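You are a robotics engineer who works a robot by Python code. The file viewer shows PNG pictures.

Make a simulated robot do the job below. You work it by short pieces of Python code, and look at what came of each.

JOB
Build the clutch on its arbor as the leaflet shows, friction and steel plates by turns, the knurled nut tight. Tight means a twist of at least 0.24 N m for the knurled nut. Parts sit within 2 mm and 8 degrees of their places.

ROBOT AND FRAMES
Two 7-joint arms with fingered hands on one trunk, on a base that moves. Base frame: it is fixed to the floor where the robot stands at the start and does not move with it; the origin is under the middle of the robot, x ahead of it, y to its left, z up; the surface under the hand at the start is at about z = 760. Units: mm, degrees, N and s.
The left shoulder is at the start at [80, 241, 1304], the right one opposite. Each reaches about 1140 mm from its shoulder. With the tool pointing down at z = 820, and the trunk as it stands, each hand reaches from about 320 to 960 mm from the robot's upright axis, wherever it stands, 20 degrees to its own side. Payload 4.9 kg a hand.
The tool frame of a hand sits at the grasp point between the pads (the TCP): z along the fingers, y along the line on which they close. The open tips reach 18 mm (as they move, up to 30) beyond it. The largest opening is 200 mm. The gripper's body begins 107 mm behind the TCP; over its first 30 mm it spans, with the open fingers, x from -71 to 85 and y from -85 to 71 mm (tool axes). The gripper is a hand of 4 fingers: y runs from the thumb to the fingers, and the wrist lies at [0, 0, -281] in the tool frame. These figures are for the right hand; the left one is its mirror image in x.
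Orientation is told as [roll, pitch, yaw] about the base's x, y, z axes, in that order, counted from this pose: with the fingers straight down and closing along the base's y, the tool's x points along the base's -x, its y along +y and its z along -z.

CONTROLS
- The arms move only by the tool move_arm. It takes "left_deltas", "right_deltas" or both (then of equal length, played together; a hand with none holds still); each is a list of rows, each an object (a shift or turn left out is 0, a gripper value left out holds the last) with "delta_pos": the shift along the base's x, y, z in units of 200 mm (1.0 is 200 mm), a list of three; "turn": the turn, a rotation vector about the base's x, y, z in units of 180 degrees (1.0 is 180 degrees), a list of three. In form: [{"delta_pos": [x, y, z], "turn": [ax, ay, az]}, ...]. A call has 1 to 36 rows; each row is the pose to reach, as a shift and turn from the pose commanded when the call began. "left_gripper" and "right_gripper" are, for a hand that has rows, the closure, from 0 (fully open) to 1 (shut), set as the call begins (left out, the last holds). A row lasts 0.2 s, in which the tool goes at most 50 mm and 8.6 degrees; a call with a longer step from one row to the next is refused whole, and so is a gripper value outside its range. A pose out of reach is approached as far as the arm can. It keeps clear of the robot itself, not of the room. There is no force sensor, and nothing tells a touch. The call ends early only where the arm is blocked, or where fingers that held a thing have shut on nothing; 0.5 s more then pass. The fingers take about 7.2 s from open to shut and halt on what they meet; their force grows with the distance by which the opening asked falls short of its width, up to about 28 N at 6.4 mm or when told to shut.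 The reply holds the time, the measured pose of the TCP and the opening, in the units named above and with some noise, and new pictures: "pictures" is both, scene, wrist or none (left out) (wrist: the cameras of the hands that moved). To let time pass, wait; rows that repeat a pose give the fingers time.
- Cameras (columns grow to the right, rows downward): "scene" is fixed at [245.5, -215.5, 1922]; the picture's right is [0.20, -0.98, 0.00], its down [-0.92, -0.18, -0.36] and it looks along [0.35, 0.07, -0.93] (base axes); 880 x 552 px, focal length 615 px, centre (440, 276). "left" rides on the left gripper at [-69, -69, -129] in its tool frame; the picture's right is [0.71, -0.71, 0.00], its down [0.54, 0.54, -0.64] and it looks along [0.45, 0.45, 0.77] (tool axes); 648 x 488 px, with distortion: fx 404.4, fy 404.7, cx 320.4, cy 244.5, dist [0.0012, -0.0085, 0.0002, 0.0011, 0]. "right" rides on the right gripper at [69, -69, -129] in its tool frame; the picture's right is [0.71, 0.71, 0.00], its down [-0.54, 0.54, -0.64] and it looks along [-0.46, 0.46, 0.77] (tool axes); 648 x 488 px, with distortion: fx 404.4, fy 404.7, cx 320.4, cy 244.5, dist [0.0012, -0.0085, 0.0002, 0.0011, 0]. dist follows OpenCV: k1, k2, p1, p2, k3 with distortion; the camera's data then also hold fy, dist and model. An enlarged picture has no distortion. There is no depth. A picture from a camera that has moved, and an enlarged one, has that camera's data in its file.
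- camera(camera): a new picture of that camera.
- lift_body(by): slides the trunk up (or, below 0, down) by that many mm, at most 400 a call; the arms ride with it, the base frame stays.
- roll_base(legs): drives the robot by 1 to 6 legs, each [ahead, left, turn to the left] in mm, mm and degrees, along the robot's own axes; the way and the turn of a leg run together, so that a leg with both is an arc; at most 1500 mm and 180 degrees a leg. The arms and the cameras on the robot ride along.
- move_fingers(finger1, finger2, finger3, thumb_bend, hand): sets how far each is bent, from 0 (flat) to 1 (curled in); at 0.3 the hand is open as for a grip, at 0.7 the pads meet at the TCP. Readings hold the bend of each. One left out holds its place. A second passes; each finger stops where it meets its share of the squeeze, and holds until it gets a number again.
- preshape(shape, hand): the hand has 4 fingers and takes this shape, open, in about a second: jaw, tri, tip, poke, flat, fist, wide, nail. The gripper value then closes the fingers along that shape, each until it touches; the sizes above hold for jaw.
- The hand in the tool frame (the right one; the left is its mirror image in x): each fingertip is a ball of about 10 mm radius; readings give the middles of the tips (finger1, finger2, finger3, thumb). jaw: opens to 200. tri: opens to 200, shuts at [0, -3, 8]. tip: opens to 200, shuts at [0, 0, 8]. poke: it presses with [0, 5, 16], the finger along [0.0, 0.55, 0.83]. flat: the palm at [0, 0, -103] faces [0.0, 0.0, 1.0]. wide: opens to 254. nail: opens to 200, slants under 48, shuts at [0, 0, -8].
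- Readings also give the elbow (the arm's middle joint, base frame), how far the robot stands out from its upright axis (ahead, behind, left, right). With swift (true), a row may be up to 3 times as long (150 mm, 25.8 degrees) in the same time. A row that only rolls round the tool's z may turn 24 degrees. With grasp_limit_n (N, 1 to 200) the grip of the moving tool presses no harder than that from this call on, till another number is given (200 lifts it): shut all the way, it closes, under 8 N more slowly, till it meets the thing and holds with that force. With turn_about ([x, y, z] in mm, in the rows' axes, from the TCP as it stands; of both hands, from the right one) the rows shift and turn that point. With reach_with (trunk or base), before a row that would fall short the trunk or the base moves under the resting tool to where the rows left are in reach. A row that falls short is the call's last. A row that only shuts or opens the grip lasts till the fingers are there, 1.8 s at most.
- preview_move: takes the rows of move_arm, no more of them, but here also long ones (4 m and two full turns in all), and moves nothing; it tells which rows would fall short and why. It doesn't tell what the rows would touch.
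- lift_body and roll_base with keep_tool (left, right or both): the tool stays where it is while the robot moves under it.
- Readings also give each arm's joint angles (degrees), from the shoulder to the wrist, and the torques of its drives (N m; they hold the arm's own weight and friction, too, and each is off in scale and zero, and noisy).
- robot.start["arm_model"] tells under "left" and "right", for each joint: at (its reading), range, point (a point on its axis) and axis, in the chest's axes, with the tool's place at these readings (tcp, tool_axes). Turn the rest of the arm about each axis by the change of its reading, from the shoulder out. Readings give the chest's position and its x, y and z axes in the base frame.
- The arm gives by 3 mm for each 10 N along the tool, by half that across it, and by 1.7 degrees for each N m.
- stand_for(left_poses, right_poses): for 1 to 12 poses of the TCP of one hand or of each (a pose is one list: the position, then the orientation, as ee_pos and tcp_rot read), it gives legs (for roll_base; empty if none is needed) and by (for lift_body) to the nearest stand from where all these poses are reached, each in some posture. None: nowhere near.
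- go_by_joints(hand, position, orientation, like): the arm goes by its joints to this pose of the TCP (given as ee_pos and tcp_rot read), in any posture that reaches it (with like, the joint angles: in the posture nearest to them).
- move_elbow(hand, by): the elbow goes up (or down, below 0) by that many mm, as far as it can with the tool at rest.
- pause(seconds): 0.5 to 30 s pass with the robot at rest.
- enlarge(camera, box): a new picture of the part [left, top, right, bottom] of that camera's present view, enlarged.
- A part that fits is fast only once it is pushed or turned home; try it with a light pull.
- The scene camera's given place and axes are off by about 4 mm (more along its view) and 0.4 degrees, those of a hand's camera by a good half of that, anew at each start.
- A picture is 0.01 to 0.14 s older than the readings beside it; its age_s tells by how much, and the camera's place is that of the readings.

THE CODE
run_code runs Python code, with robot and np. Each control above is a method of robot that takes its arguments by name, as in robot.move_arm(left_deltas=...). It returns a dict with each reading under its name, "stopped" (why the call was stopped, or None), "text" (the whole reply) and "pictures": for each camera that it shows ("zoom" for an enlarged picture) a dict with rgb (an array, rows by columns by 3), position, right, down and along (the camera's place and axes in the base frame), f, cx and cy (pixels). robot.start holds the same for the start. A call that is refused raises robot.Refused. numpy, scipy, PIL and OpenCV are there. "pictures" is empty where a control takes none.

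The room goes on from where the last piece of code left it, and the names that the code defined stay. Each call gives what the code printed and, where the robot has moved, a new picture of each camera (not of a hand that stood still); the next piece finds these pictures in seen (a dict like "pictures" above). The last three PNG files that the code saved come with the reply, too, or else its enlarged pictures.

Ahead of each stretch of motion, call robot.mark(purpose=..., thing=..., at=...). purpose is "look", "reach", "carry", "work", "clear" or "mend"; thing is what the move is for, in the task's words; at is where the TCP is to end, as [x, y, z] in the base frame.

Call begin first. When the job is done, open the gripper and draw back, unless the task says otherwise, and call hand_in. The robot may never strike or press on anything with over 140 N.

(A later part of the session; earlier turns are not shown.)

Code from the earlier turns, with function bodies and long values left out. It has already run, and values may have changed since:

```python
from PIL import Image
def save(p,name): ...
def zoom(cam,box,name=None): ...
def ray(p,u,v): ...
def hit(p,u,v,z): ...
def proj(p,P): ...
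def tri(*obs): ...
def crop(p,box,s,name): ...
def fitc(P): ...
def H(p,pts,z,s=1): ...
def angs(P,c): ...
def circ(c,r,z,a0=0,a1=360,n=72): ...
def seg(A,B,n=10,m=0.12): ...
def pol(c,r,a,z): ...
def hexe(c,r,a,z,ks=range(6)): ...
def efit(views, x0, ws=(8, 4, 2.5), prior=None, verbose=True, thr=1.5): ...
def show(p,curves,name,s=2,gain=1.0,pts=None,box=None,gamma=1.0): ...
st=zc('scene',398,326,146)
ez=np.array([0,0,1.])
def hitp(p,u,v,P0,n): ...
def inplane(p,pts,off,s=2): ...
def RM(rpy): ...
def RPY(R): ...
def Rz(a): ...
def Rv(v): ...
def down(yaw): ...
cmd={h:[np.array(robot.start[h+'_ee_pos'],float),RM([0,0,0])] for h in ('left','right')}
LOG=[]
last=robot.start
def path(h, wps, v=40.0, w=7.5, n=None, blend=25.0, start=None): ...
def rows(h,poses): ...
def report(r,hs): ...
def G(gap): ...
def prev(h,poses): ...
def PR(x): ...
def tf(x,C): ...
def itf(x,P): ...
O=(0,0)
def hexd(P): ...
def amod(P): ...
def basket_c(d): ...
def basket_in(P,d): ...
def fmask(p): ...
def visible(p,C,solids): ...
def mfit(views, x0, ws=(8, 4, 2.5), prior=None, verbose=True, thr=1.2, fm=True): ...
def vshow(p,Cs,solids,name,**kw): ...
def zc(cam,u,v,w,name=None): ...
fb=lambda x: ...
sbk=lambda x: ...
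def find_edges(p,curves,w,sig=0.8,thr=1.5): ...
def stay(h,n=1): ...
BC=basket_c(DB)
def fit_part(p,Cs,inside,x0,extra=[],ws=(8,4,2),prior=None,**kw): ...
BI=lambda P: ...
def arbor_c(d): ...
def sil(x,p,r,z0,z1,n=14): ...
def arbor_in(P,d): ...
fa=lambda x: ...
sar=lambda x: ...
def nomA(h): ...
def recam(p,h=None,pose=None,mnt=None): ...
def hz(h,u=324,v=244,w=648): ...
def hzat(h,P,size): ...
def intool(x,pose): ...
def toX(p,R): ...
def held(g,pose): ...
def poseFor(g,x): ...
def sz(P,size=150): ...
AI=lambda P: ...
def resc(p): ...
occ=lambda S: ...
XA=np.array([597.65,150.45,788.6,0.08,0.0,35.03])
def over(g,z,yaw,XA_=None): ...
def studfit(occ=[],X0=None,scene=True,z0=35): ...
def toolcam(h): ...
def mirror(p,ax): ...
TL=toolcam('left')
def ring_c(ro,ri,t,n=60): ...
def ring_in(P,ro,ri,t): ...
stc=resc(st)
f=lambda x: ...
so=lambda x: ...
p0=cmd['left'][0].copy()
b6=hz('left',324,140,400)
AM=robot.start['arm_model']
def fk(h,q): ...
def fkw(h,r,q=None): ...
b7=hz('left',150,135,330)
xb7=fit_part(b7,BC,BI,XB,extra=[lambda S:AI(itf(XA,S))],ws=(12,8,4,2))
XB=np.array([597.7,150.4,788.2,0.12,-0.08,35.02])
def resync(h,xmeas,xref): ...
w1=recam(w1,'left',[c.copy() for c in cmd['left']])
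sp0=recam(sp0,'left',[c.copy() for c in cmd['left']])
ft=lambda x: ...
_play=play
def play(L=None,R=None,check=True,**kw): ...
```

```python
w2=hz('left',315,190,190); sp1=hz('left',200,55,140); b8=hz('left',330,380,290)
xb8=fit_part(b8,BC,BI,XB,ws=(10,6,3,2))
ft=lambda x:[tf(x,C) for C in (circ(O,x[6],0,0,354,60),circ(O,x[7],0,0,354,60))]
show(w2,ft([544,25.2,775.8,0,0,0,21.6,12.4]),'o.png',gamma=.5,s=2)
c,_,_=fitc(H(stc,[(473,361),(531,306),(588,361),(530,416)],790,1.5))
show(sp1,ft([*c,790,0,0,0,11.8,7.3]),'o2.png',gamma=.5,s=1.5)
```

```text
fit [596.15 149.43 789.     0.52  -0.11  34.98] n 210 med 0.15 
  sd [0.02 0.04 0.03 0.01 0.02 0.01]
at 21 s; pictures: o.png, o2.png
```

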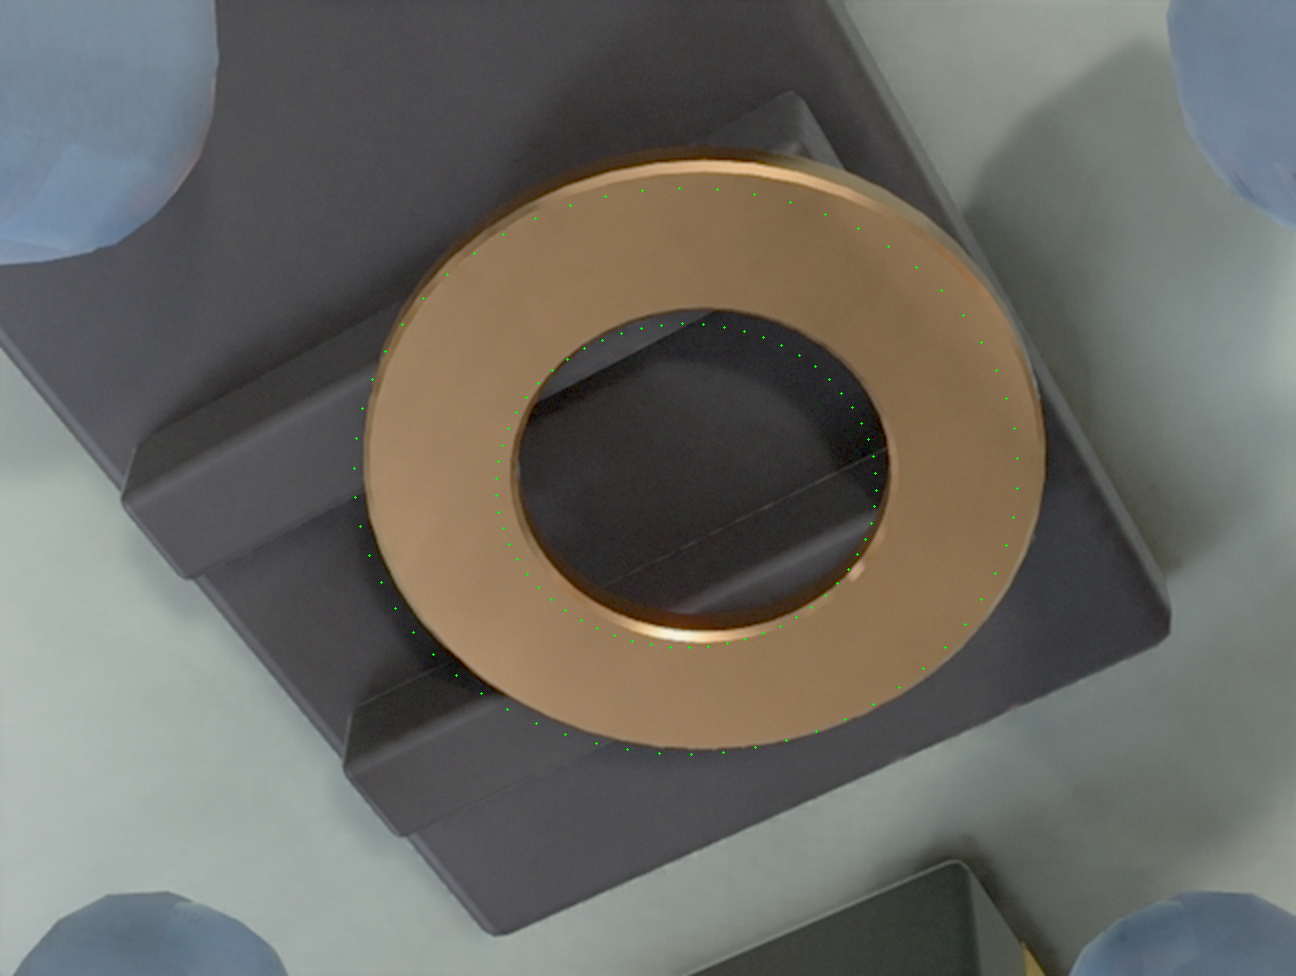

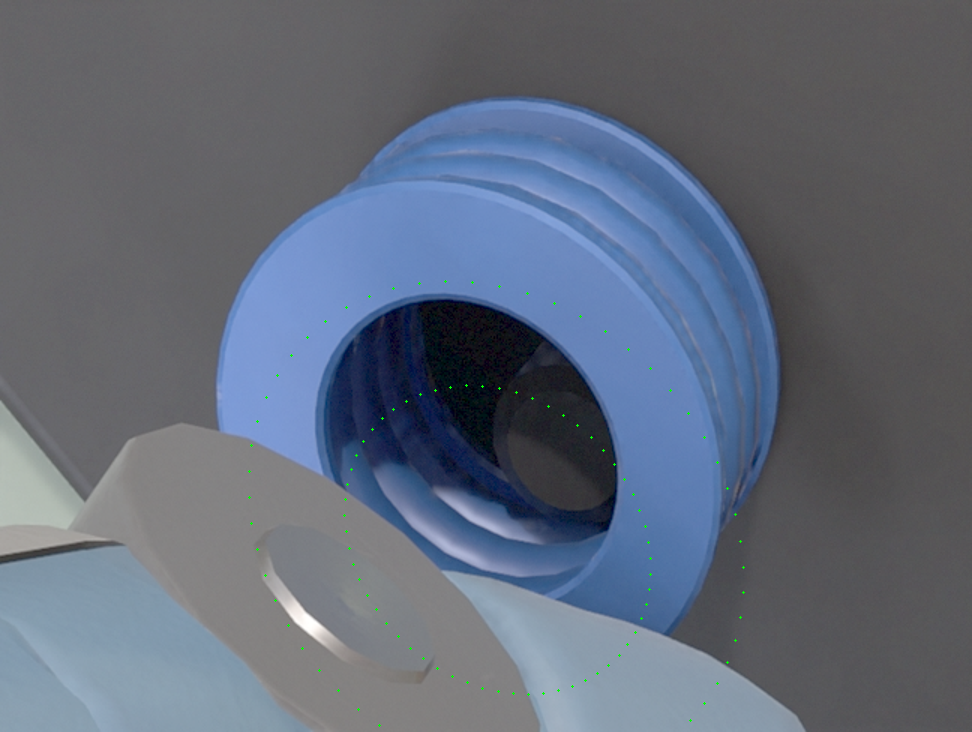

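```python
def reg(p,xmeas,xref):
    Q=PR(xref)@PR(xmeas).T; q=dict(p); q['position']=np.array(xref[:3])+Q@(p['position']-xmeas[:3])
    for k in ('right','down','along'): q[k]=Q@p[k]
    return q
w2r=reg(w2,xb8,XB); sp1r=reg(sp1,xb8,XB)
print('spring top',tri((stc,530.5/1.5,361/1.5),(sp1r,470/1.5,443/1.5),(sp0,344,84)))
print('washer',tri((stc,230/1.5,384.5/1.5),(w2r,705/2,481/2),(w1,324,254)))
pr=lambda x:[x[3]*5,x[4]*5,x[5]*20]
xw2=mfit([(w2,ft,lambda x:[])],[543,24.5,775.8,0,0,0,21.6,12.4],ws=(6,3,1.5),prior=lambda x:pr(x)+[(x[6]-21.5)*50])
for q in [(123,497),(190,578),(345,768),(402,836)]: print('rail',hit(w2r,q[0]/2,q[1]/2,773))
print('rail',tri((stc,183/1.5,224/1.5),(w2r,402/2,836/2)),'tray',tri((stc,111/1.5,211/1.5),(w2r,497/2,937/2)))
Tr=np.array([10,32,50.5,70,84,110.]); Dr=np.array([34.5,54,70.3,85.3,96.2,112]); Dz=np.array([0,-5,-8.4,-11.5,-14.2,-17.5]); Mr=np.array([62,74,82.2,89.5,93,98]); Mz=np.array([-34,-42.5,-48.4,-53.5,-56,-58])
def finger_pts(r,zt=8):
    T=np.array([r,zt]);D=np.array([np.interp(r,Tr,Dr),np.interp(r,Tr,Dz)]);M=np.array([np.interp(r,Tr,Mr),np.interp(r,Tr,Mz)]);B=np.array([48,-112.])
    S=[]
    for A_,B_,r0,r1 in ((T,D,10,10),(D,M,10.5,11),(M,B,13,15)):
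        for t in np.linspace(0,1,10): S.append([*(A_*(1-t)+B_*t),0,r0*(1-t)+r1*t])
    for J,R_,w in ((D,11,10.5),(M,13,12)):
        for a in np.radians(np.arange(0,360,30)):
            for s in (-1,0,1): S.append([J[0]+(R_-1)*np.cos(a),J[1]+(R_-1)*np.sin(a),s*(w-1),1])
    return np.array(S)
def hand_pts(h,pose,rs):
    s=-1 if h=='left' else 1; out=[]
    for d,r in zip(([s,0],[0,1],[-s,0],[0,-1]),rs):
        F=finger_pts(r); d=np.array([*d,0.]); l=np.cross([0,0,1],d)
        out.append(np.c_[(F[:,:1]*d+F[:,2:3]*l+F[:,1:2]*ez)@pose[1].T+pose[0],F[:,3]])
    B=np.array([[0,0,-140,40],[s*69,-69,-135,22],[0,0,-200,45],[0,0,-281,55]]+[[a*35,b*35,-135,34] for a in (-1,1) for b in (-1,1)],float)
    out.append(np.c_[B[:,:3]@pose[1].T+pose[0],B[:,3]])
    return out
def sd_cyl(P,c,r,z0,z1,ri=None):
    q=np.hypot(P[:,0]-c[0],P[:,1]-c[1]); a=q-r if ri is None else np.maximum(q-r,ri-q); b=np.maximum(z0-P[:,2],P[:,2]-z1)
    return np.hypot(np.maximum(a,0),np.maximum(b,0))+np.minimum(np.maximum(a,b),0)
def sd_box(P,c,hs,yaw):
    q=abs((P[:,:3]-c)@Rz(yaw))-hs; return np.linalg.norm(np.maximum(q,0),axis=1)+np.minimum(q.max(1),0)
def clear(h,pose,rs,env):
    Hs=hand_pts(h,pose,rs)
    return {k:[round(float((f(F)-F[:,3]).min()),1) for F in Hs] for k,f in env.items()}
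```

```text
spring top (array([559.76, -39.61, 784.74]), [1.38, 2.29, 0.92])
washer (array([543.84,  24.98, 776.76]), [0.23, 0.32, 0.28])
fit [541.42  22.33 779.79   0.69   0.01   0.    21.5   11.87] n 121 med 0.2 
  sd [0.02 0.05 0.09 0.09 0.05 0.01 0.01 0.01]
rail [580.57  12.28 773.  ]
rail [579.92  19.72 773.  ]
rail [578.42  38.47 773.  ]
rail [577.74  45.74 773.  ]
rail (array([577.04,  44.53, 774.74]), [0.11, 0.11]) tray (array([579.3 ,  62.78, 765.93]), [0.11, 0.11])
at 21 s; pictures: none, as the robot has not moved
```

```python
def cring(ro,ri,t,c=0.5,n=60): # z=0 at the bottom, chamfered ring
    return [circ(O,ro-c,t,0,354,n),circ(O,ri+c,t,0,354,n),circ(O,ro,t-c,0,354,n),circ(O,ri,t-c,0,354,n),circ(O,ro,c,0,354,n),circ(O,ri,c,0,354,n)]
def cring_in(P,ro,ri,t,c=0.5):
    r=np.hypot(P[...,0],P[...,1]); z=P[...,2]; a=np.minimum(ro-r,r-ri); b=np.minimum(z,t-z)
    return (a>.03)&(b>.03)&(a+b>c+.03)
q=[(372,468),(705,173),(1040,450),(712,748)]; qi=[(511,470),(703,308),(897,462),(700,643)]
for z in (775,776,777): print(z,fitc(H(w2,q,z,2)),fitc(H(w2,qi,z,2)))
print([np.linalg.norm(hit(w2,705/2,146/2,z)[:2]-[542.7,24.8]) for z in (773,774,775)])
W=np.array([543.8,25.0]); u4=Rz(4.7)
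env={'spring':lambda P:sd_cyl(P,(559.6,-39),12.3,760,785.5),'basket':lambda P:sd_cyl(P,XB,62,788,826.4,55.7),
 'rails':lambda P:np.minimum(sd_box(P,np.array([580.2,16,767])-u4@[27,0,0],[27,4,7.5],4.7),sd_box(P,np.array([578,42,767])-u4@[27,0,0],[27,4,7.5],4.7)),
 'base':lambda P:sd_box(P,np.array([*XB[:2],767]),[60,70,7.6],4.7)}
for yw in (-70,-62,-58,-54,-50):
    for rs in ([38,50,38,50],[32,50,32,50]):
        print(yw,rs,{k:v[:4] for k,v in clear('left',[np.r_[W,785],down(yw)],rs,env).items()})
```

```text
775 (array([542.7 ,  25.62]), np.float64(21.879200037043482), np.float64(0.06318311050212488)) (array([542.81,  25.58]), np.float64(12.744668077171019), np.float64(0.09188380850530257))
776 (array([542.44,  25.04]), np.float64(21.737127309525967), np.float64(0.06277283056382035)) (array([542.55,  25.01]), np.float64(12.661910492253567), np.float64(0.09128716039814531))
777 (array([542.18,  24.46]), np.float64(21.59505458201318), np.float64(0.06236255062546153)) (array([542.29,  24.43]), np.float64(12.57915290734414), np.float64(0.09069051229094559))
[np.float64(21.998953932721683), np.float64(22.47752917813782), np.float64(22.956110478303714)]
-70 [38, 50, 38, 50] {'spring': [-7.4, 64.6, 81.5, 56.1], 'basket': [94.8, 25.4, 20.4, 103.1], 'rails': [10.9, 3.0, 8.7, 19.9], 'base': [77.2, 22.9, 8.7, 72.4]}
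-70 [32, 50, 32, 50] {'spring': [-5.8, 64.6, 75.5, 56.1], 'basket': [89.9, 25.4, 20.6, 103.1], 'rails': [5.1, 3.0, 3.0, 19.9], 'base': [71.5, 22.9, 9.3, 72.4]}
-62 [38, 50, 38, 50] {'spring': [-5.2, 69.7, 80.9, 50.1], 'basket': [91.6, 12.8, 31.9, 106.8], 'rails': [9.1, 0.9, 6.9, 17.8], 'base': [75.5, 14.8, 14.4, 76.3]}
-62 [32, 50, 32, 50] {'spring': [-5.1, 69.7, 75.0, 50.1], 'basket': [87.1, 12.8, 32.1, 106.8], 'rails': [3.7, 0.9, 1.5, 17.8], 'base': [70.0, 14.8, 15.2, 76.3]}
-58 [38, 50, 38, 50] {'spring': [-2.2, 72.0, 80.4, 46.9], 'basket': [89.8, 6.7, 37.3, 108.4], 'rails': [8.0, 0.5, 5.8, 17.0], 'base': [74.4, 11.7, 17.2, 78.0]}
-58 [32, 50, 32, 50] {'spring': [-1.7, 72.0, 74.5, 46.9], 'basket': [85.6, 6.7, 37.2, 108.4], 'rails': [2.7, 0.5, 0.6, 17.0], 'base': [69.0, 11.7, 17.8, 78.0]}
-54 [38, 50, 38, 50] {'spring': [2.1, 74.3, 79.8, 43.7], 'basket': [87.9, 1.0, 42.6, 109.8], 'rails': [6.7, 1.0, 4.6, 16.4], 'base': [73.1, 9.7, 19.9, 79.7]}
-54 [32, 50, 32, 50] {'spring': [2.1, 74.3, 74.0, 43.7], 'basket': [84.0, 1.0, 42.4, 109.8], 'rails': [1.7, 1.0, -0.5, 16.4], 'base': [67.9, 9.7, 20.4, 79.7]}
-50 [38, 50, 38, 50] {'spring': [6.2, 76.4, 79.1, 40.5], 'basket': [85.9, -2.2, 47.9, 111.0], 'rails': [5.3, 2.3, 3.6, 15.9], 'base': [71.6, 8.0, 22.6, 81.2]}
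-50 [32, 50, 32, 50] {'spring': [6.2, 76.4, 73.4, 40.5], 'basket': [82.2, -2.2, 47.6, 111.0], 'rails': [0.5, 2.3, -1.6, 15.9], 'base': [66.7, 8.0, 23.0, 81.2]}
at 21 s; pictures: none, as the robot has not moved
```

```python
st2=resc(zc('scene',398,326,146))
a=np.vstack([st['rgb'][150:350,230:560],st2['rgb'][150:350,230:560]])
Image.fromarray((255*(a/255.)**.6).astype(np.uint8)).resize((990,1200),Image.BICUBIC).save('o.png')
print('before',tri((stc,530.5/1.5,361/1.5),(sp0,344,84)))
print('now',hit(sp1r,470/1.5,443/1.5,785),hit(sp1r,470/1.5,443/1.5,787))
```

```text
before (array([559.48, -38.49, 785.04]), [0.21, 0.21])
now [560.28 -41.85 785.  ] [559.51 -42.12 787.  ]
at 21 s; pictures: o.png
```

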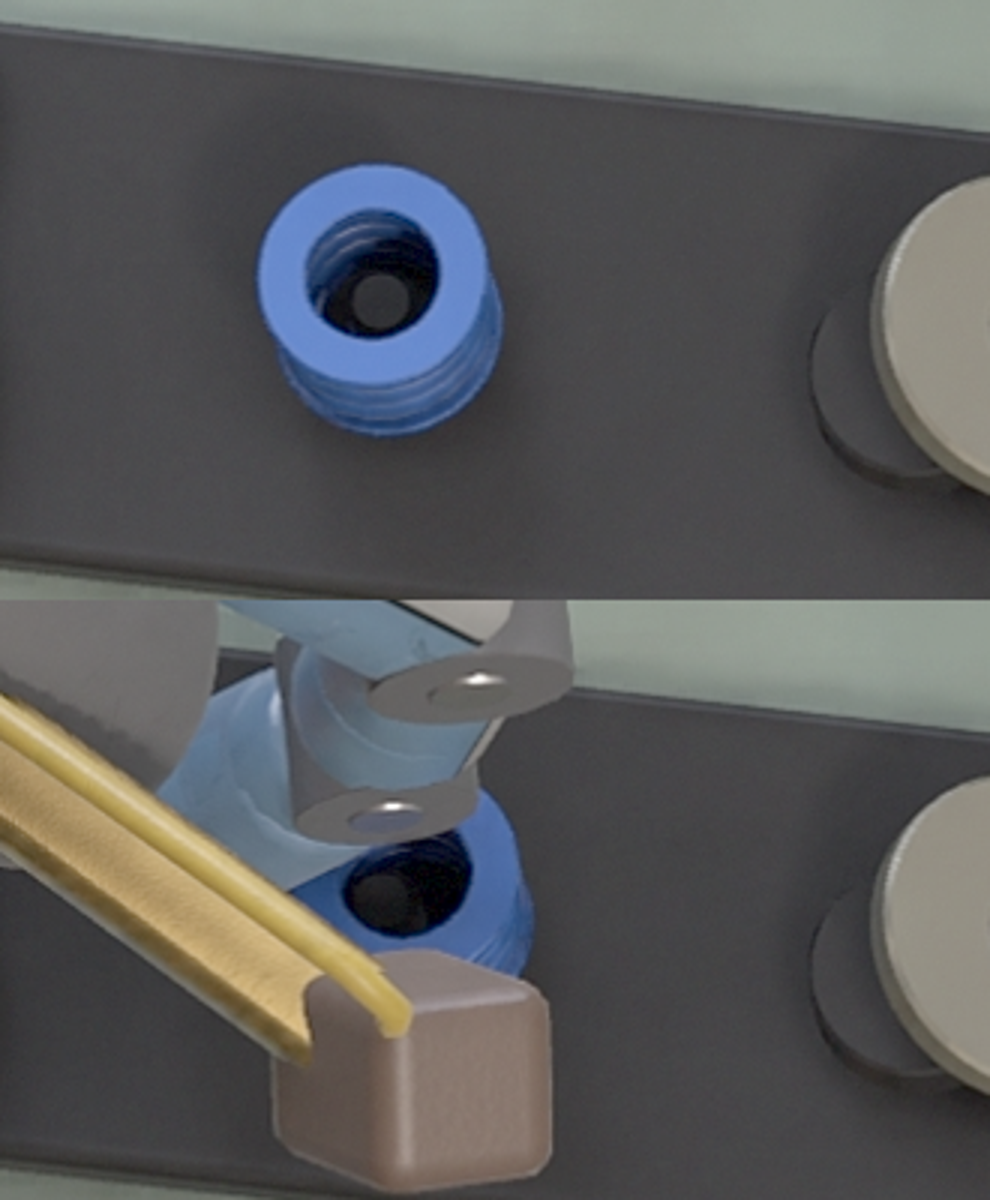

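```python
env['spring']=lambda P:sd_cyl(P,(560.3,-41.9),12.3,760,785.2)
env['table']=lambda P:P[:,2]-758.6
def mins(d): return {k:min(v) for k,v in d.items()}
for yw in (-55,-53,-51):
    for t in (0,3,5):
        R=down(yw)@Rv([-t,0,0])
        pose=[np.r_[W,778]-R@[0,0,8],R]
        print(yw,t,(R@[0,50,8])[2].round(1),mins(clear('left',pose,[50,50,50,50],env)),mins(clear('left',pose,[32,50,32,50],env)))
```

```text
-55 0 -8.0 {'spring': 2.1, 'basket': 2.7, 'rails': 1.0, 'base': 11.0, 'table': 9.4} {'spring': 2.2, 'basket': 2.7, 'rails': 0.1, 'base': 11.0, 'table': 9.4}
-55 3 -5.4 {'spring': 1.7, 'basket': 5.4, 'rails': 2.1, 'base': 14.2, 'table': 6.8} {'spring': 1.8, 'basket': 5.4, 'rails': 0.1, 'base': 14.2, 'table': 6.8}
-55 5 -3.6 {'spring': 1.4, 'basket': 7.5, 'rails': 2.9, 'base': 16.2, 'table': 5.0} {'spring': 1.5, 'basket': 7.5, 'rails': 0.1, 'base': 16.2, 'table': 5.0}
-53 0 -8.0 {'spring': 4.4, 'basket': 0.9, 'rails': 1.5, 'base': 10.0, 'table': 9.4} {'spring': 4.4, 'basket': 0.9, 'rails': -0.4, 'base': 10.0, 'table': 9.4}
-53 3 -5.4 {'spring': 4.0, 'basket': 3.1, 'rails': 2.5, 'base': 13.4, 'table': 6.8} {'spring': 3.9, 'basket': 3.1, 'rails': -0.4, 'base': 13.4, 'table': 6.8}
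-53 5 -3.6 {'spring': 3.7, 'basket': 5.7, 'rails': 3.3, 'base': 14.7, 'table': 5.0} {'spring': 3.6, 'basket': 5.7, 'rails': -0.4, 'base': 14.7, 'table': 5.0}
-51 0 -8.0 {'spring': 6.6, 'basket': -1.1, 'rails': 2.1, 'base': 9.3, 'table': 9.4} {'spring': 6.5, 'basket': -1.1, 'rails': -1.0, 'base': 9.3, 'table': 9.4}
-51 3 -5.4 {'spring': 6.2, 'basket': 1.4, 'rails': 3.1, 'base': 12.2, 'table': 6.8} {'spring': 6.1, 'basket': 1.4, 'rails': -1.0, 'base': 12.2, 'table': 6.8}
-51 5 -3.6 {'spring': 6.0, 'basket': 4.5, 'rails': 3.9, 'base': 13.4, 'table': 5.0} {'spring': 5.8, 'basket': 4.5, 'rails': -1.0, 'base': 13.4, 'table': 5.0}
at 21 s; pictures: none, as the robot has not moved
```

```python
R=down(-54)@Rv([-3,0,0]); pw=np.array([542.6,24.7,778])-R@[0,0,8]
robot.mark(purpose='reach',thing='thrust washer',at=[float(a) for a in pw])
r=play(L=path('left',[(pw+[0,0,17],R),(pw,R)],v=9,blend=3))
w3=hz('left',324,205,190)
def fing(h,**k):
    global last
    r=robot.move_fingers(hand=h,**k); last=r; report(r,[h]); return r
xw3=mfit([(w3,lambda x:[tf(x,C) for C in cring(22,*x[6:8])],lambda x:[lambda S:cring_in(itf(x,S),22,*x[6:8])])],[542.4,24.7,774.5,0,0,0,12.1,2.2],ws=(8,4,2,1.5),prior=pr)
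vshow(w3,[tf(xw3,C) for C in cring(22,*xw3[6:8])],[lambda S:cring_in(itf(xw3,S),22,*xw3[6:8])],'o.png',gamma=.6,s=1.5)
if np.linalg.norm(xw3[:2]-[542.6,24.7])<1.5 and abs(xw3[2]-774.5)<1.5:
    r=fing('left',finger1=0.66,finger3=0.66)
```

```text
left cmd [542.26  24.45 785.99] [  3.   0. -54.] | read [541.6, 26.2, 788.0] [2.8, -0.2, -54.0] gap 81.0 bend [0.53, 0.54, 0.54, 0.54]
   tips [[-50.7, 1.0, 8.0], [0.0, 51.3, 8.4], [50.8, -0.3, 8.4], [-0.1, -51.1, 8.0]] 
   q [33.6, 62.9, -102.4, 112.4, 57.5, -90.7, 117.8] tq [-1.87, 22.09, 11.16, 7.98, -0.03, -0.01, 0.05]
t 22.3 stopped None
fit [542.41  24.07 775.35   0.6   -0.05  -0.    12.07   0.99] n 338 med 0.24 
  sd [0.01 0.03 0.05 0.05 0.05 0.02 0.01 0.02]
left cmd [542.26  24.45 785.99] [  3.   0. -54.] | read [539.8, 26.1, 788.5] [2.8, -0.2, -54.0] gap 55.7 bend [0.54, 0.54, 0.56, 0.54]
   tips [[-49.5, 0.1, 9.1], [0.0, 51.3, 8.4], [42.8, 0.2, 12.1], [-0.1, -51.1, 8.0]] 
   q [33.6, 62.9, -102.4, 112.5, 57.6, -90.7, 117.8] tq [-2.8, 22.2, 11.09, 6.85, -0.24, 0.26, 0.08]
t 23.6 stopped None
at 24 s; pictures: scene, left, o.png
```

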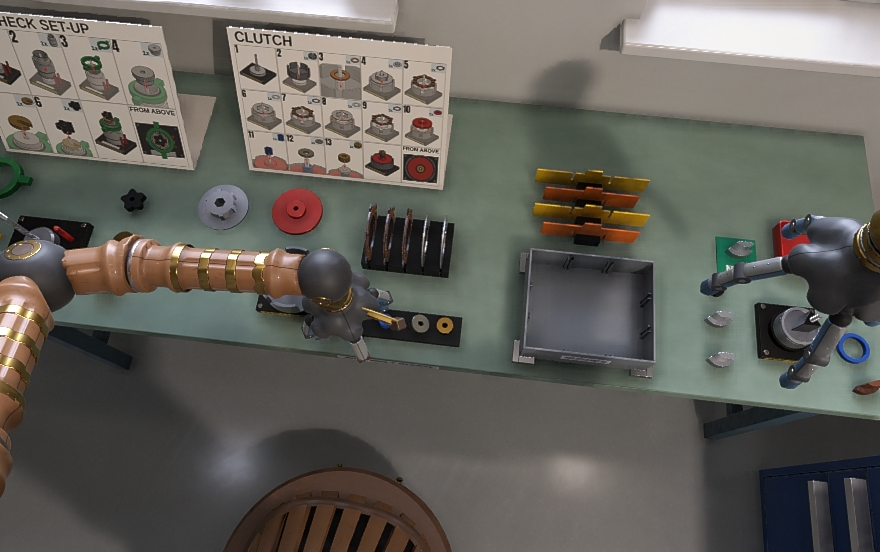

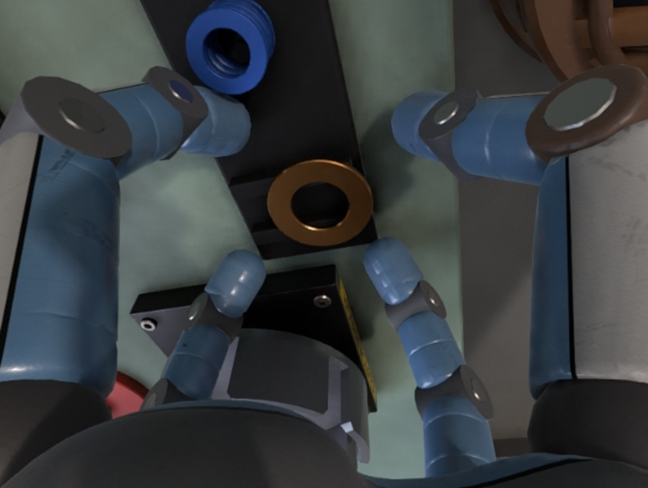

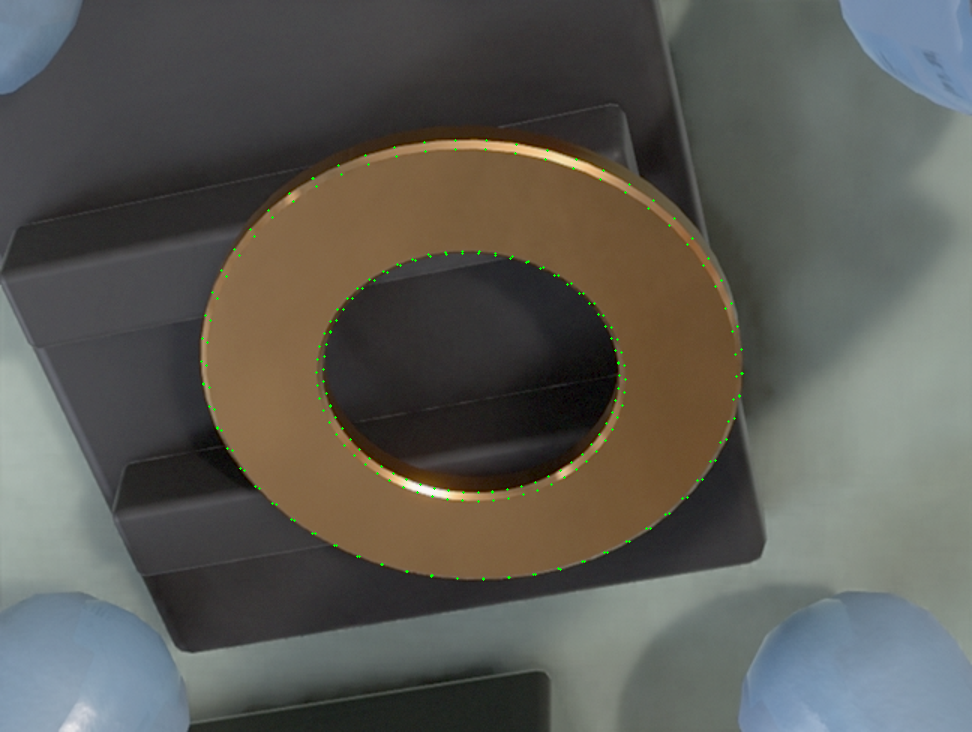

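```python
print(last['text'])
a=hz('left',200,80,200); show(a,[],'o.png',gamma=.6,s=1.5)
b=hz('left',380,260,200); show(b,[],'o2.png',gamma=.6,s=1.5)
c=zc('scene',375,318,100); show(c,[],'o3.png',gamma=.7,s=1.2)
```

```text
time_s: 23.6
left_ee_pos: [539.8, 26.1, 788.5]
left_tcp_rot: [2.8, -0.2, -54.0]
left_finger_gap: 55.7
left_shape: fingers
left_bend: [0.54, 0.54, 0.56, 0.54]
left_fingertips: [[-49.5, 0.1, 9.1], [0.0, 51.3, 8.4], [42.8, 0.2, 12.1], [-0.1, -51.1, 8.0]]
left_joint angles: [33.6, 62.9, -102.4, 112.5, 57.6, -90.7, 117.8]
left_joint torques: [-2.8, 22.2, 11.09, 6.85, -0.24, 0.26, 0.08]
left_elbow: [430.1, 422.8, 1092.5]
right_ee_pos: [607.1, -631.4, 1118.5]
right_tcp_rot: [0.1, 0.2, 0.0]
right_finger_gap: 199.8
right_shape: jaw
right_bend: [0.3, 0.3, 0.3, 0.3]
right_fingertips: [[108.7, -0.5, 7.6], [-0.9, 108.9, 8.1], [-108.7, -0.3, 8.5], [0.4, -110.2, 8.2]]
right_joint angles: [79.6, 89.5, -76.8, 91.9, -90.1, 103.1, 102.2]
right_joint torques: [-0.26, 40.49, 19.37, -2.19, 0.54, -0.05, 0.49]
right_elbow: [199.6, -674.2, 1310.8]
trunk travel left (down, up): [-322.0, 518.0]
robot x, y, heading: [0.5, 0.4, -0.1]
stands out: [727.0, 300.0, 494.0, 752.0]
chest position: [5.9, -2.6, 1303.5]
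chest axes: [[1.0, 0.0001, -0.0038], [-0.0001, 1.0, 0.002], [0.0038, -0.002, 1.0]]
at 24 s; pictures: o.png, o2.png, o3.png
```

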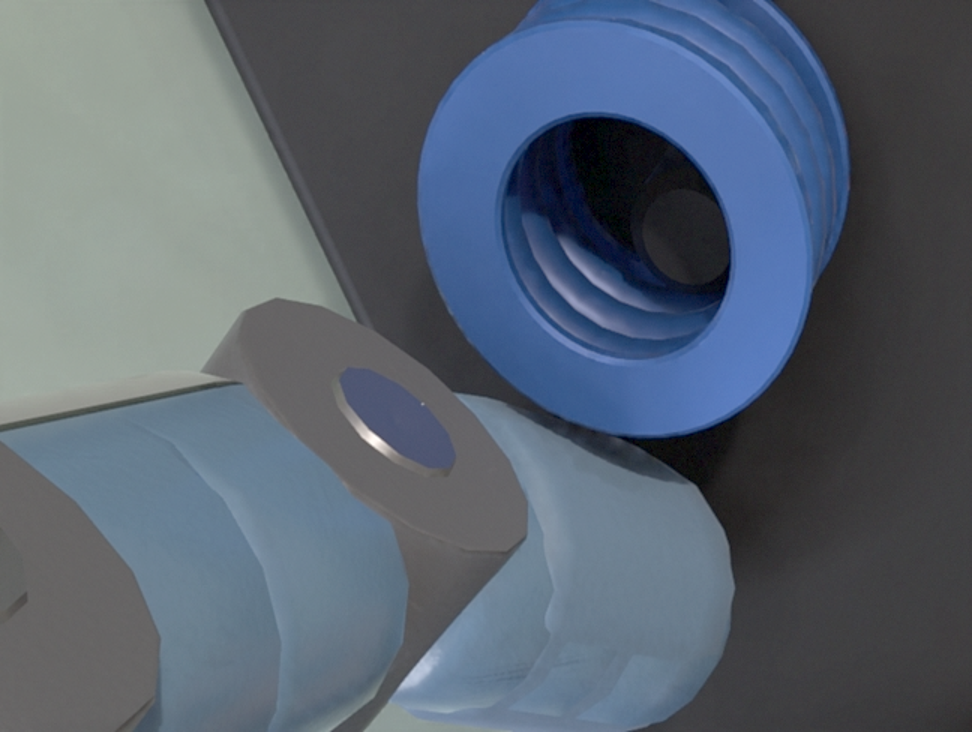

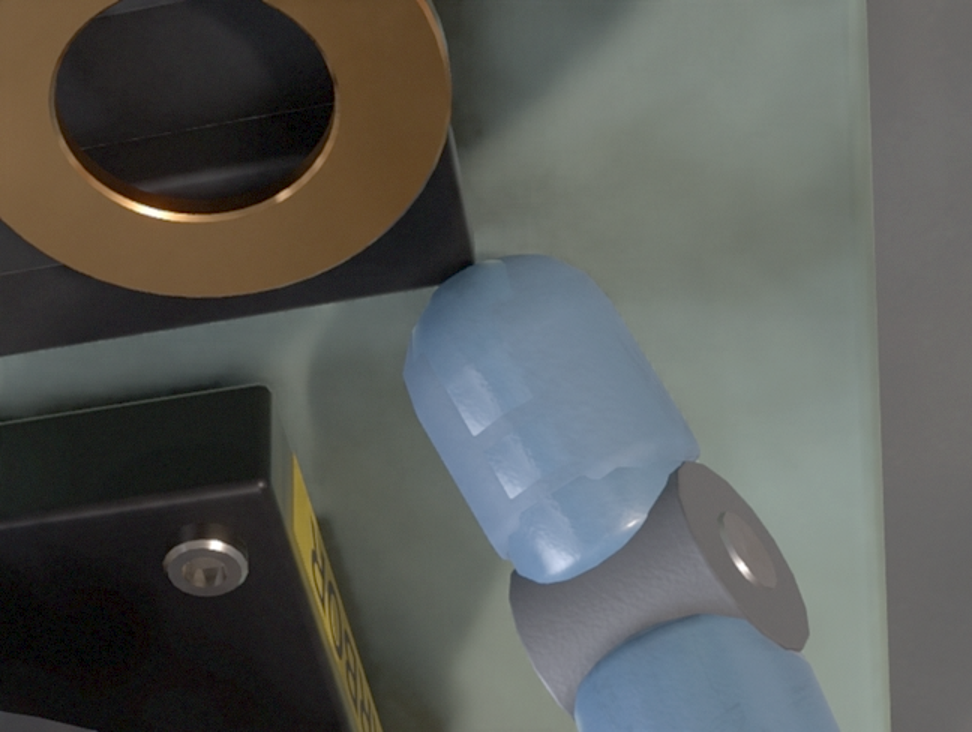

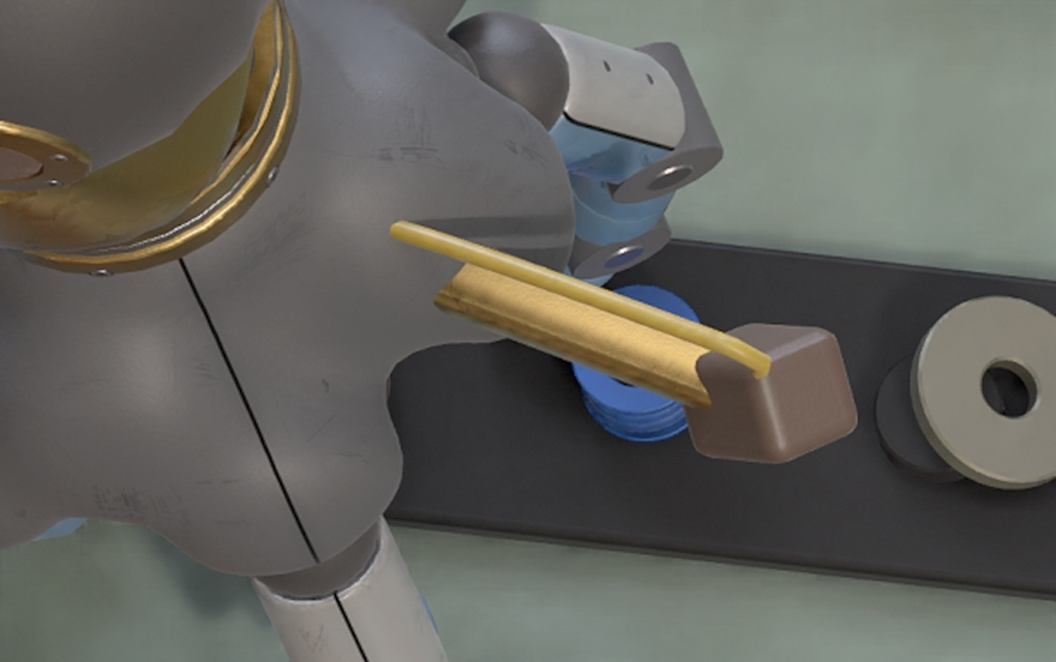

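```python
robot.mark(purpose='mend',thing='thrust washer',at=[542.3,24.4,795])
r=play(L=path('left',[(cmd['left'][0]+cmd['left'][1]@[0,0,-12]+[0,-0.4,0],None)],v=8),lg=G(82))
r=fing('left',finger1=0.585,finger3=0.585)
```

```text
left cmd [541.75  23.68 797.97] [  3.   0. -54.] | read [540.6, 24.7, 798.9] [2.8, -0.2, -54.2] gap 81.6 bend [0.53, 0.53, 0.53, 0.54]
   tips [[-50.5, -0.1, 8.0], [-0.3, 52.2, 8.3], [51.5, -0.2, 9.3], [-0.1, -51.1, 8.0]] 
   q [33.4, 63.3, -101.3, 113.1, 58.4, -91.9, 118.1] tq [-2.55, 23.59, 12.25, 7.72, -0.1, 0.03, 0.04]
t 24.6 stopped None
left cmd [541.75  23.68 797.97] [  3.   0. -54.] | read [540.6, 24.7, 798.8] [2.8, -0.1, -54.1] gap 50.8 bend [0.57, 0.53, 0.57, 0.54]
   tips [[-42.2, -0.2, 8.3], [0.6, 51.2, 7.7], [42.3, -0.1, 9.6], [-0.1, -51.1, 8.0]] 
   q [33.4, 63.3, -101.4, 113.1, 58.4, -91.9, 118.1] tq [-1.65, 22.97, 12.26, 7.86, -0.18, 0.09, 0.04]
t 25.6 stopped None
at 26 s; pictures: scene, left
```

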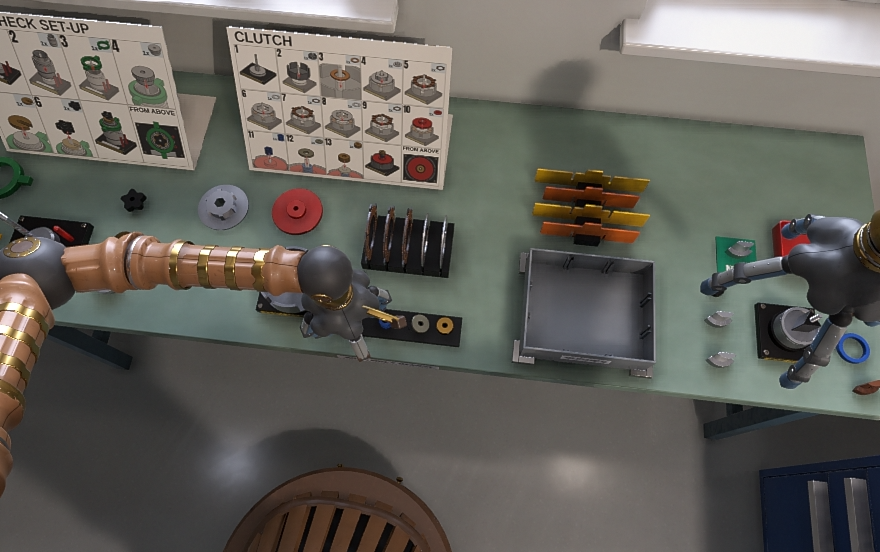

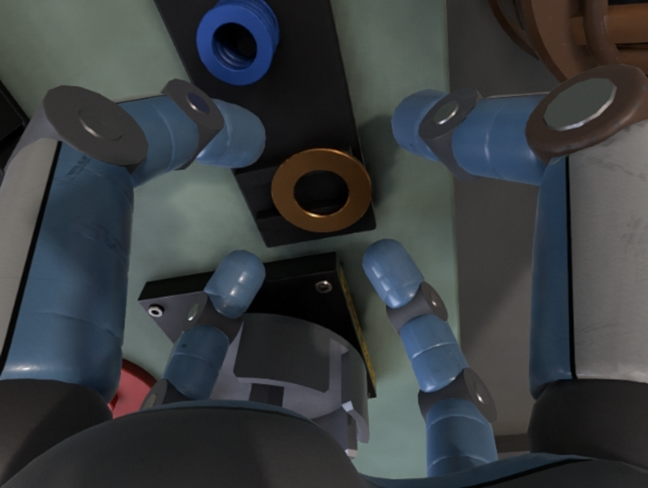

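```python
def ballsil(p,c,R,n=72):
    d=np.array(c)-p['position']; L=np.linalg.norm(d); d/=L; a=np.cross(d,[0,0,1.]); a/=np.linalg.norm(a); b=np.cross(d,a)
    t=np.linspace(0,2*np.pi,n,endpoint=False)[:,None]; return np.array(c)-d*R*R/L+R*np.sqrt(1-R*R/L/L)*(a*np.cos(t)+b*np.sin(t))
ID=[np.zeros(3),np.eye(3)]
fz=recam(hz('left',324,200,330),'left',ID)
show(fz,[ballsil(fz,t,10) for t in last['left_fingertips']],'o.png',s=2,gamma=.8)
```

```text
at 26 s; pictures: o.png
```

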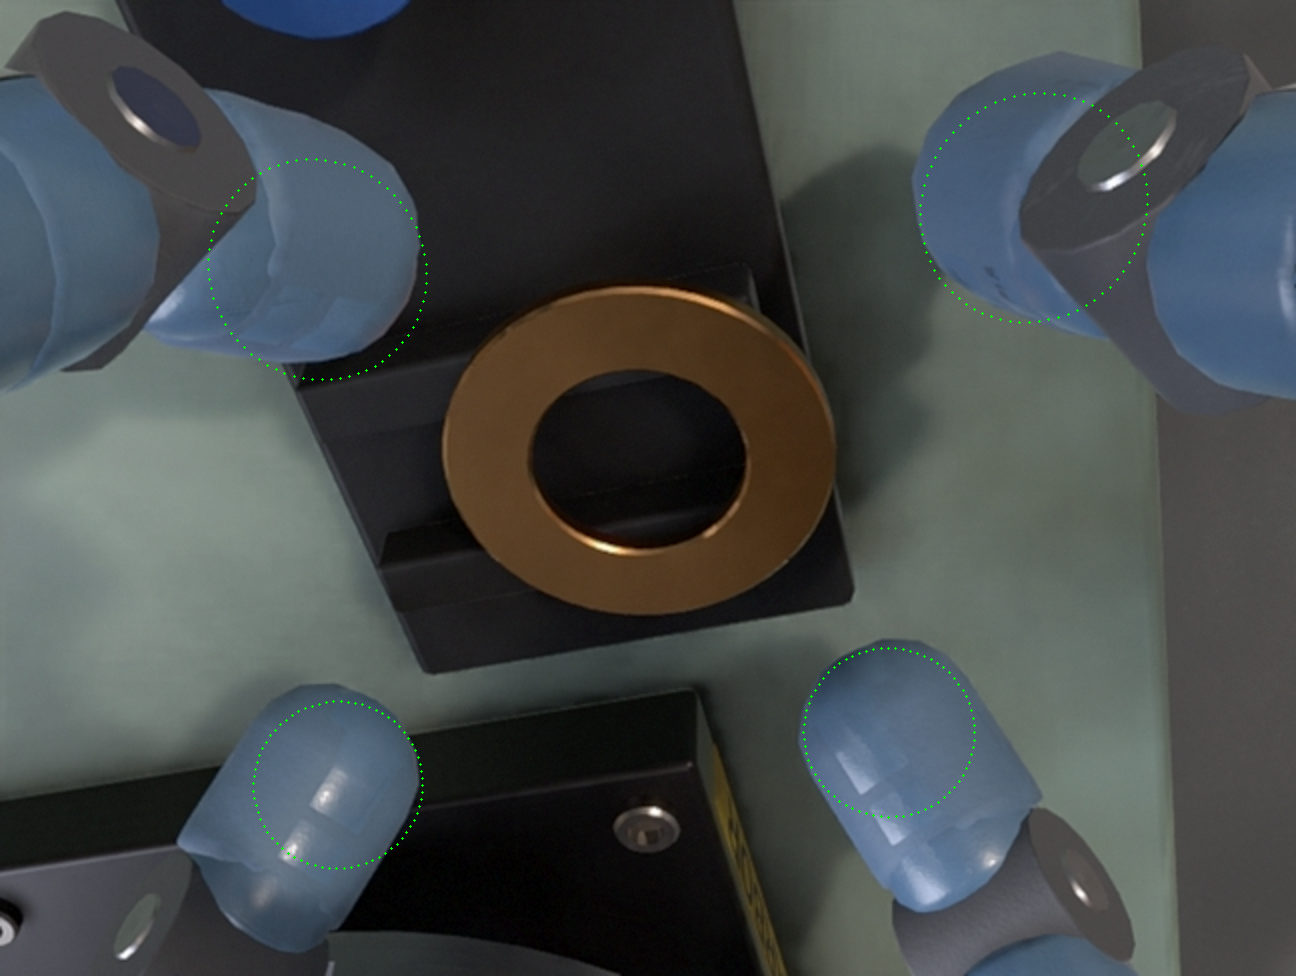

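```python
R=down(-55)@Rv([-3,0,0]); pw=np.array([542.0,24.9,780])-R@[0,0,8]
robot.mark(purpose='reach',thing='thrust washer',at=[float(a) for a in pw])
r=play(L=path('left',[(pw,R)],v=8))
r=fing('left',finger1=0.66,finger3=0.66)
WC=cring(22,12.1,2.5); WI=lambda P:cring_in(P,22,12.1,2.5)
def ringfit(p,C,I,x0,ws=(12,6,3,1.5),name='o.png',tilt=0.5,extra=[],**k):
    x0=np.array(x0,float); x=fit_part(p,C,I,x0,ws=ws,extra=extra,prior=lambda x:[(x[5]-x0[5])*20,(x[3]-x0[3])*tilt,(x[4]-x0[4])*tilt],**k)
    q=p[0] if isinstance(p,list) else p
    if name: vshow(q,[tf(x,c) for c in C],[lambda S:I(itf(x,S))]+extra,name,gamma=.6,s=1.5)
    return x
w4=hz('left',324,205,240)
xw4=ringfit(w4,WC,WI,[542.4,24.1,773.9,0.5,0,0])
```

```text
left cmd [541.66  24.66 787.99] [  3.  -0. -55.] | read [539.6, 26.7, 789.1] [2.8, -0.1, -55.0] gap 49.4 bend [0.58, 0.53, 0.58, 0.54]
   tips [[-39.4, -0.2, 8.8], [0.6, 51.2, 7.7], [39.6, -0.3, 8.9], [-0.1, -51.1, 8.0]] 
   q [33.5, 62.8, -102.2, 112.5, 57.7, -91.1, 116.9] tq [-2.34, 22.94, 12.04, 7.45, -0.24, -0.03, 0.02]
t 26.7 stopped None
left cmd [541.66  24.66 787.99] [  3.  -0. -55.] | read [539.5, 26.9, 789.6] [2.7, 0.1, -55.0] gap 44.9 bend [0.61, 0.53, 0.6, 0.54]
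   tips [[-31.4, -0.3, 10.0], [0.6, 51.2, 7.7], [34.1, -0.2, 9.8], [-0.1, -51.1, 8.0]] 
   q [33.5, 62.9, -102.1, 112.5, 57.8, -91.2, 116.9] tq [-2.43, 22.84, 12.08, 7.93, -0.26, 0.17, 0.04]
t 27.9 stopped None
fit [541.73  25.66 773.82   0.42  -0.48  -0.  ] n 241 med 0.28 
  sd [0.02 0.06 0.08 0.08 0.1  0.02]
at 28 s; pictures: scene, left, o.png
```

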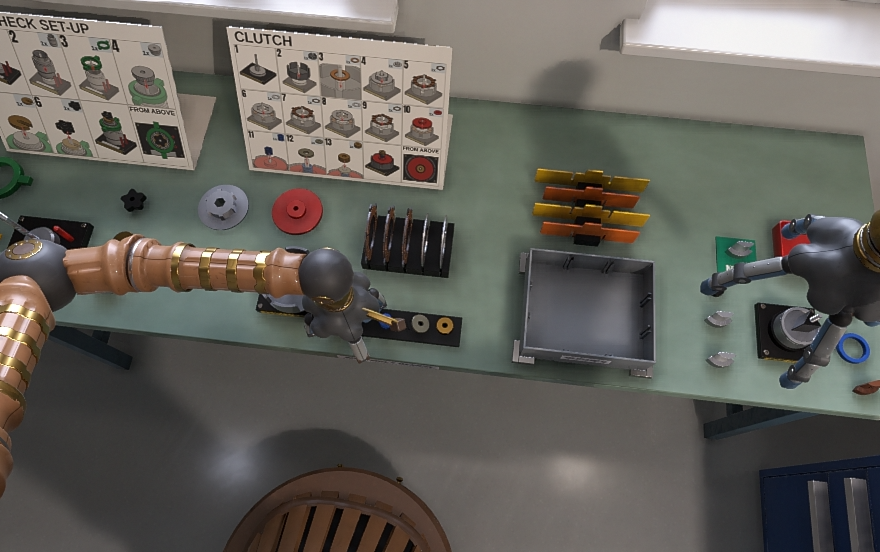

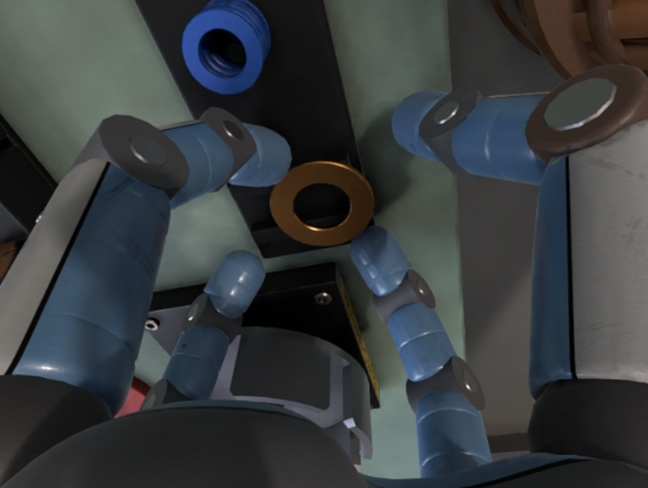

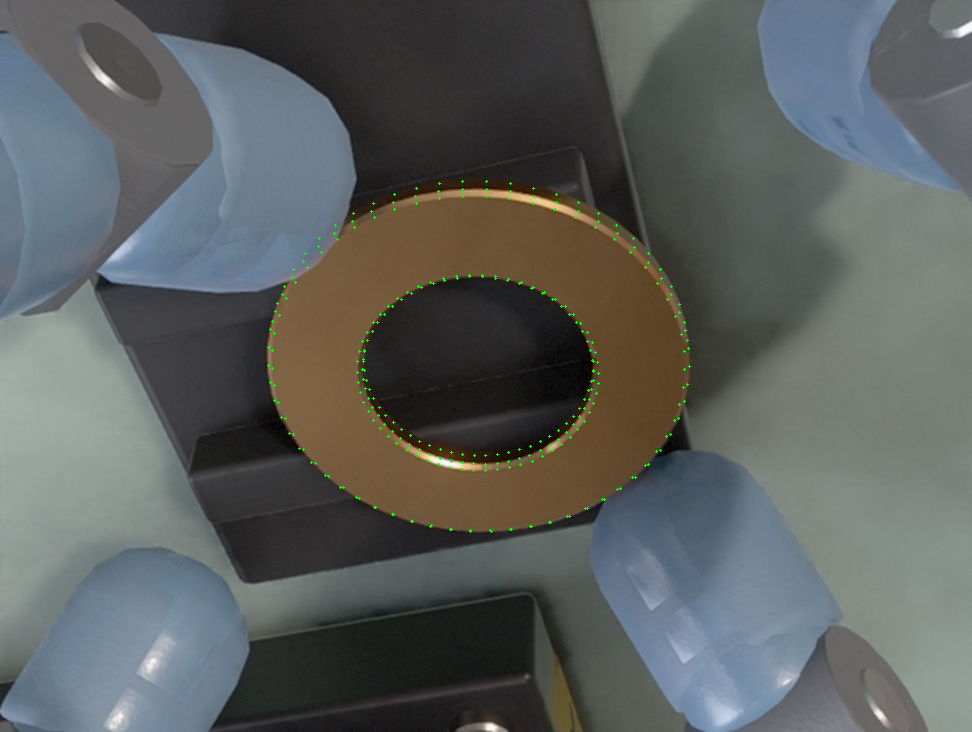

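```python
robot.mark(purpose='carry',thing='thrust washer',at=[597,150,835])
gW=intool(xw4,cmd['left'])
p0=cmd['left'][0].copy()
L=[(p0+[0,0,d],cmd['left'][1]) for d in (2,8,20,40,62,78,85)]
r=play(L=L)
w5=hz('left',324,205,240)
print(held(gW,cmd['left']))
xw5=ringfit(w5,WC,WI,held(gW,cmd['left']))
```

```text
left cmd [541.66  24.66 872.99] [  3.  -0. -55.] | read [540.3, 27.6, 873.2] [2.8, -0.1, -55.1] gap 42.1 bend [0.62, 0.53, 0.59, 0.54]
   tips [[-26.3, -0.4, 11.0], [0.6, 51.2, 7.7], [34.5, 0.5, 11.6], [-0.1, -51.1, 8.0]] 
   q [32.7, 67.4, -95.2, 117.8, 64.9, -97.2, 119.6] tq [-2.62, 23.88, 12.72, 6.62, -0.11, -0.01, 0.11]
t 29.9 stopped None
[541.73  25.66 858.82   0.42  -0.48  -0.  ]
fit [540.72  27.51 857.12   0.1   -0.74   0.  ] n 228 med 0.26 
  sd [0.02 0.07 0.09 0.08 0.1  0.02]
at 30 s; pictures: scene, left, o.png
```

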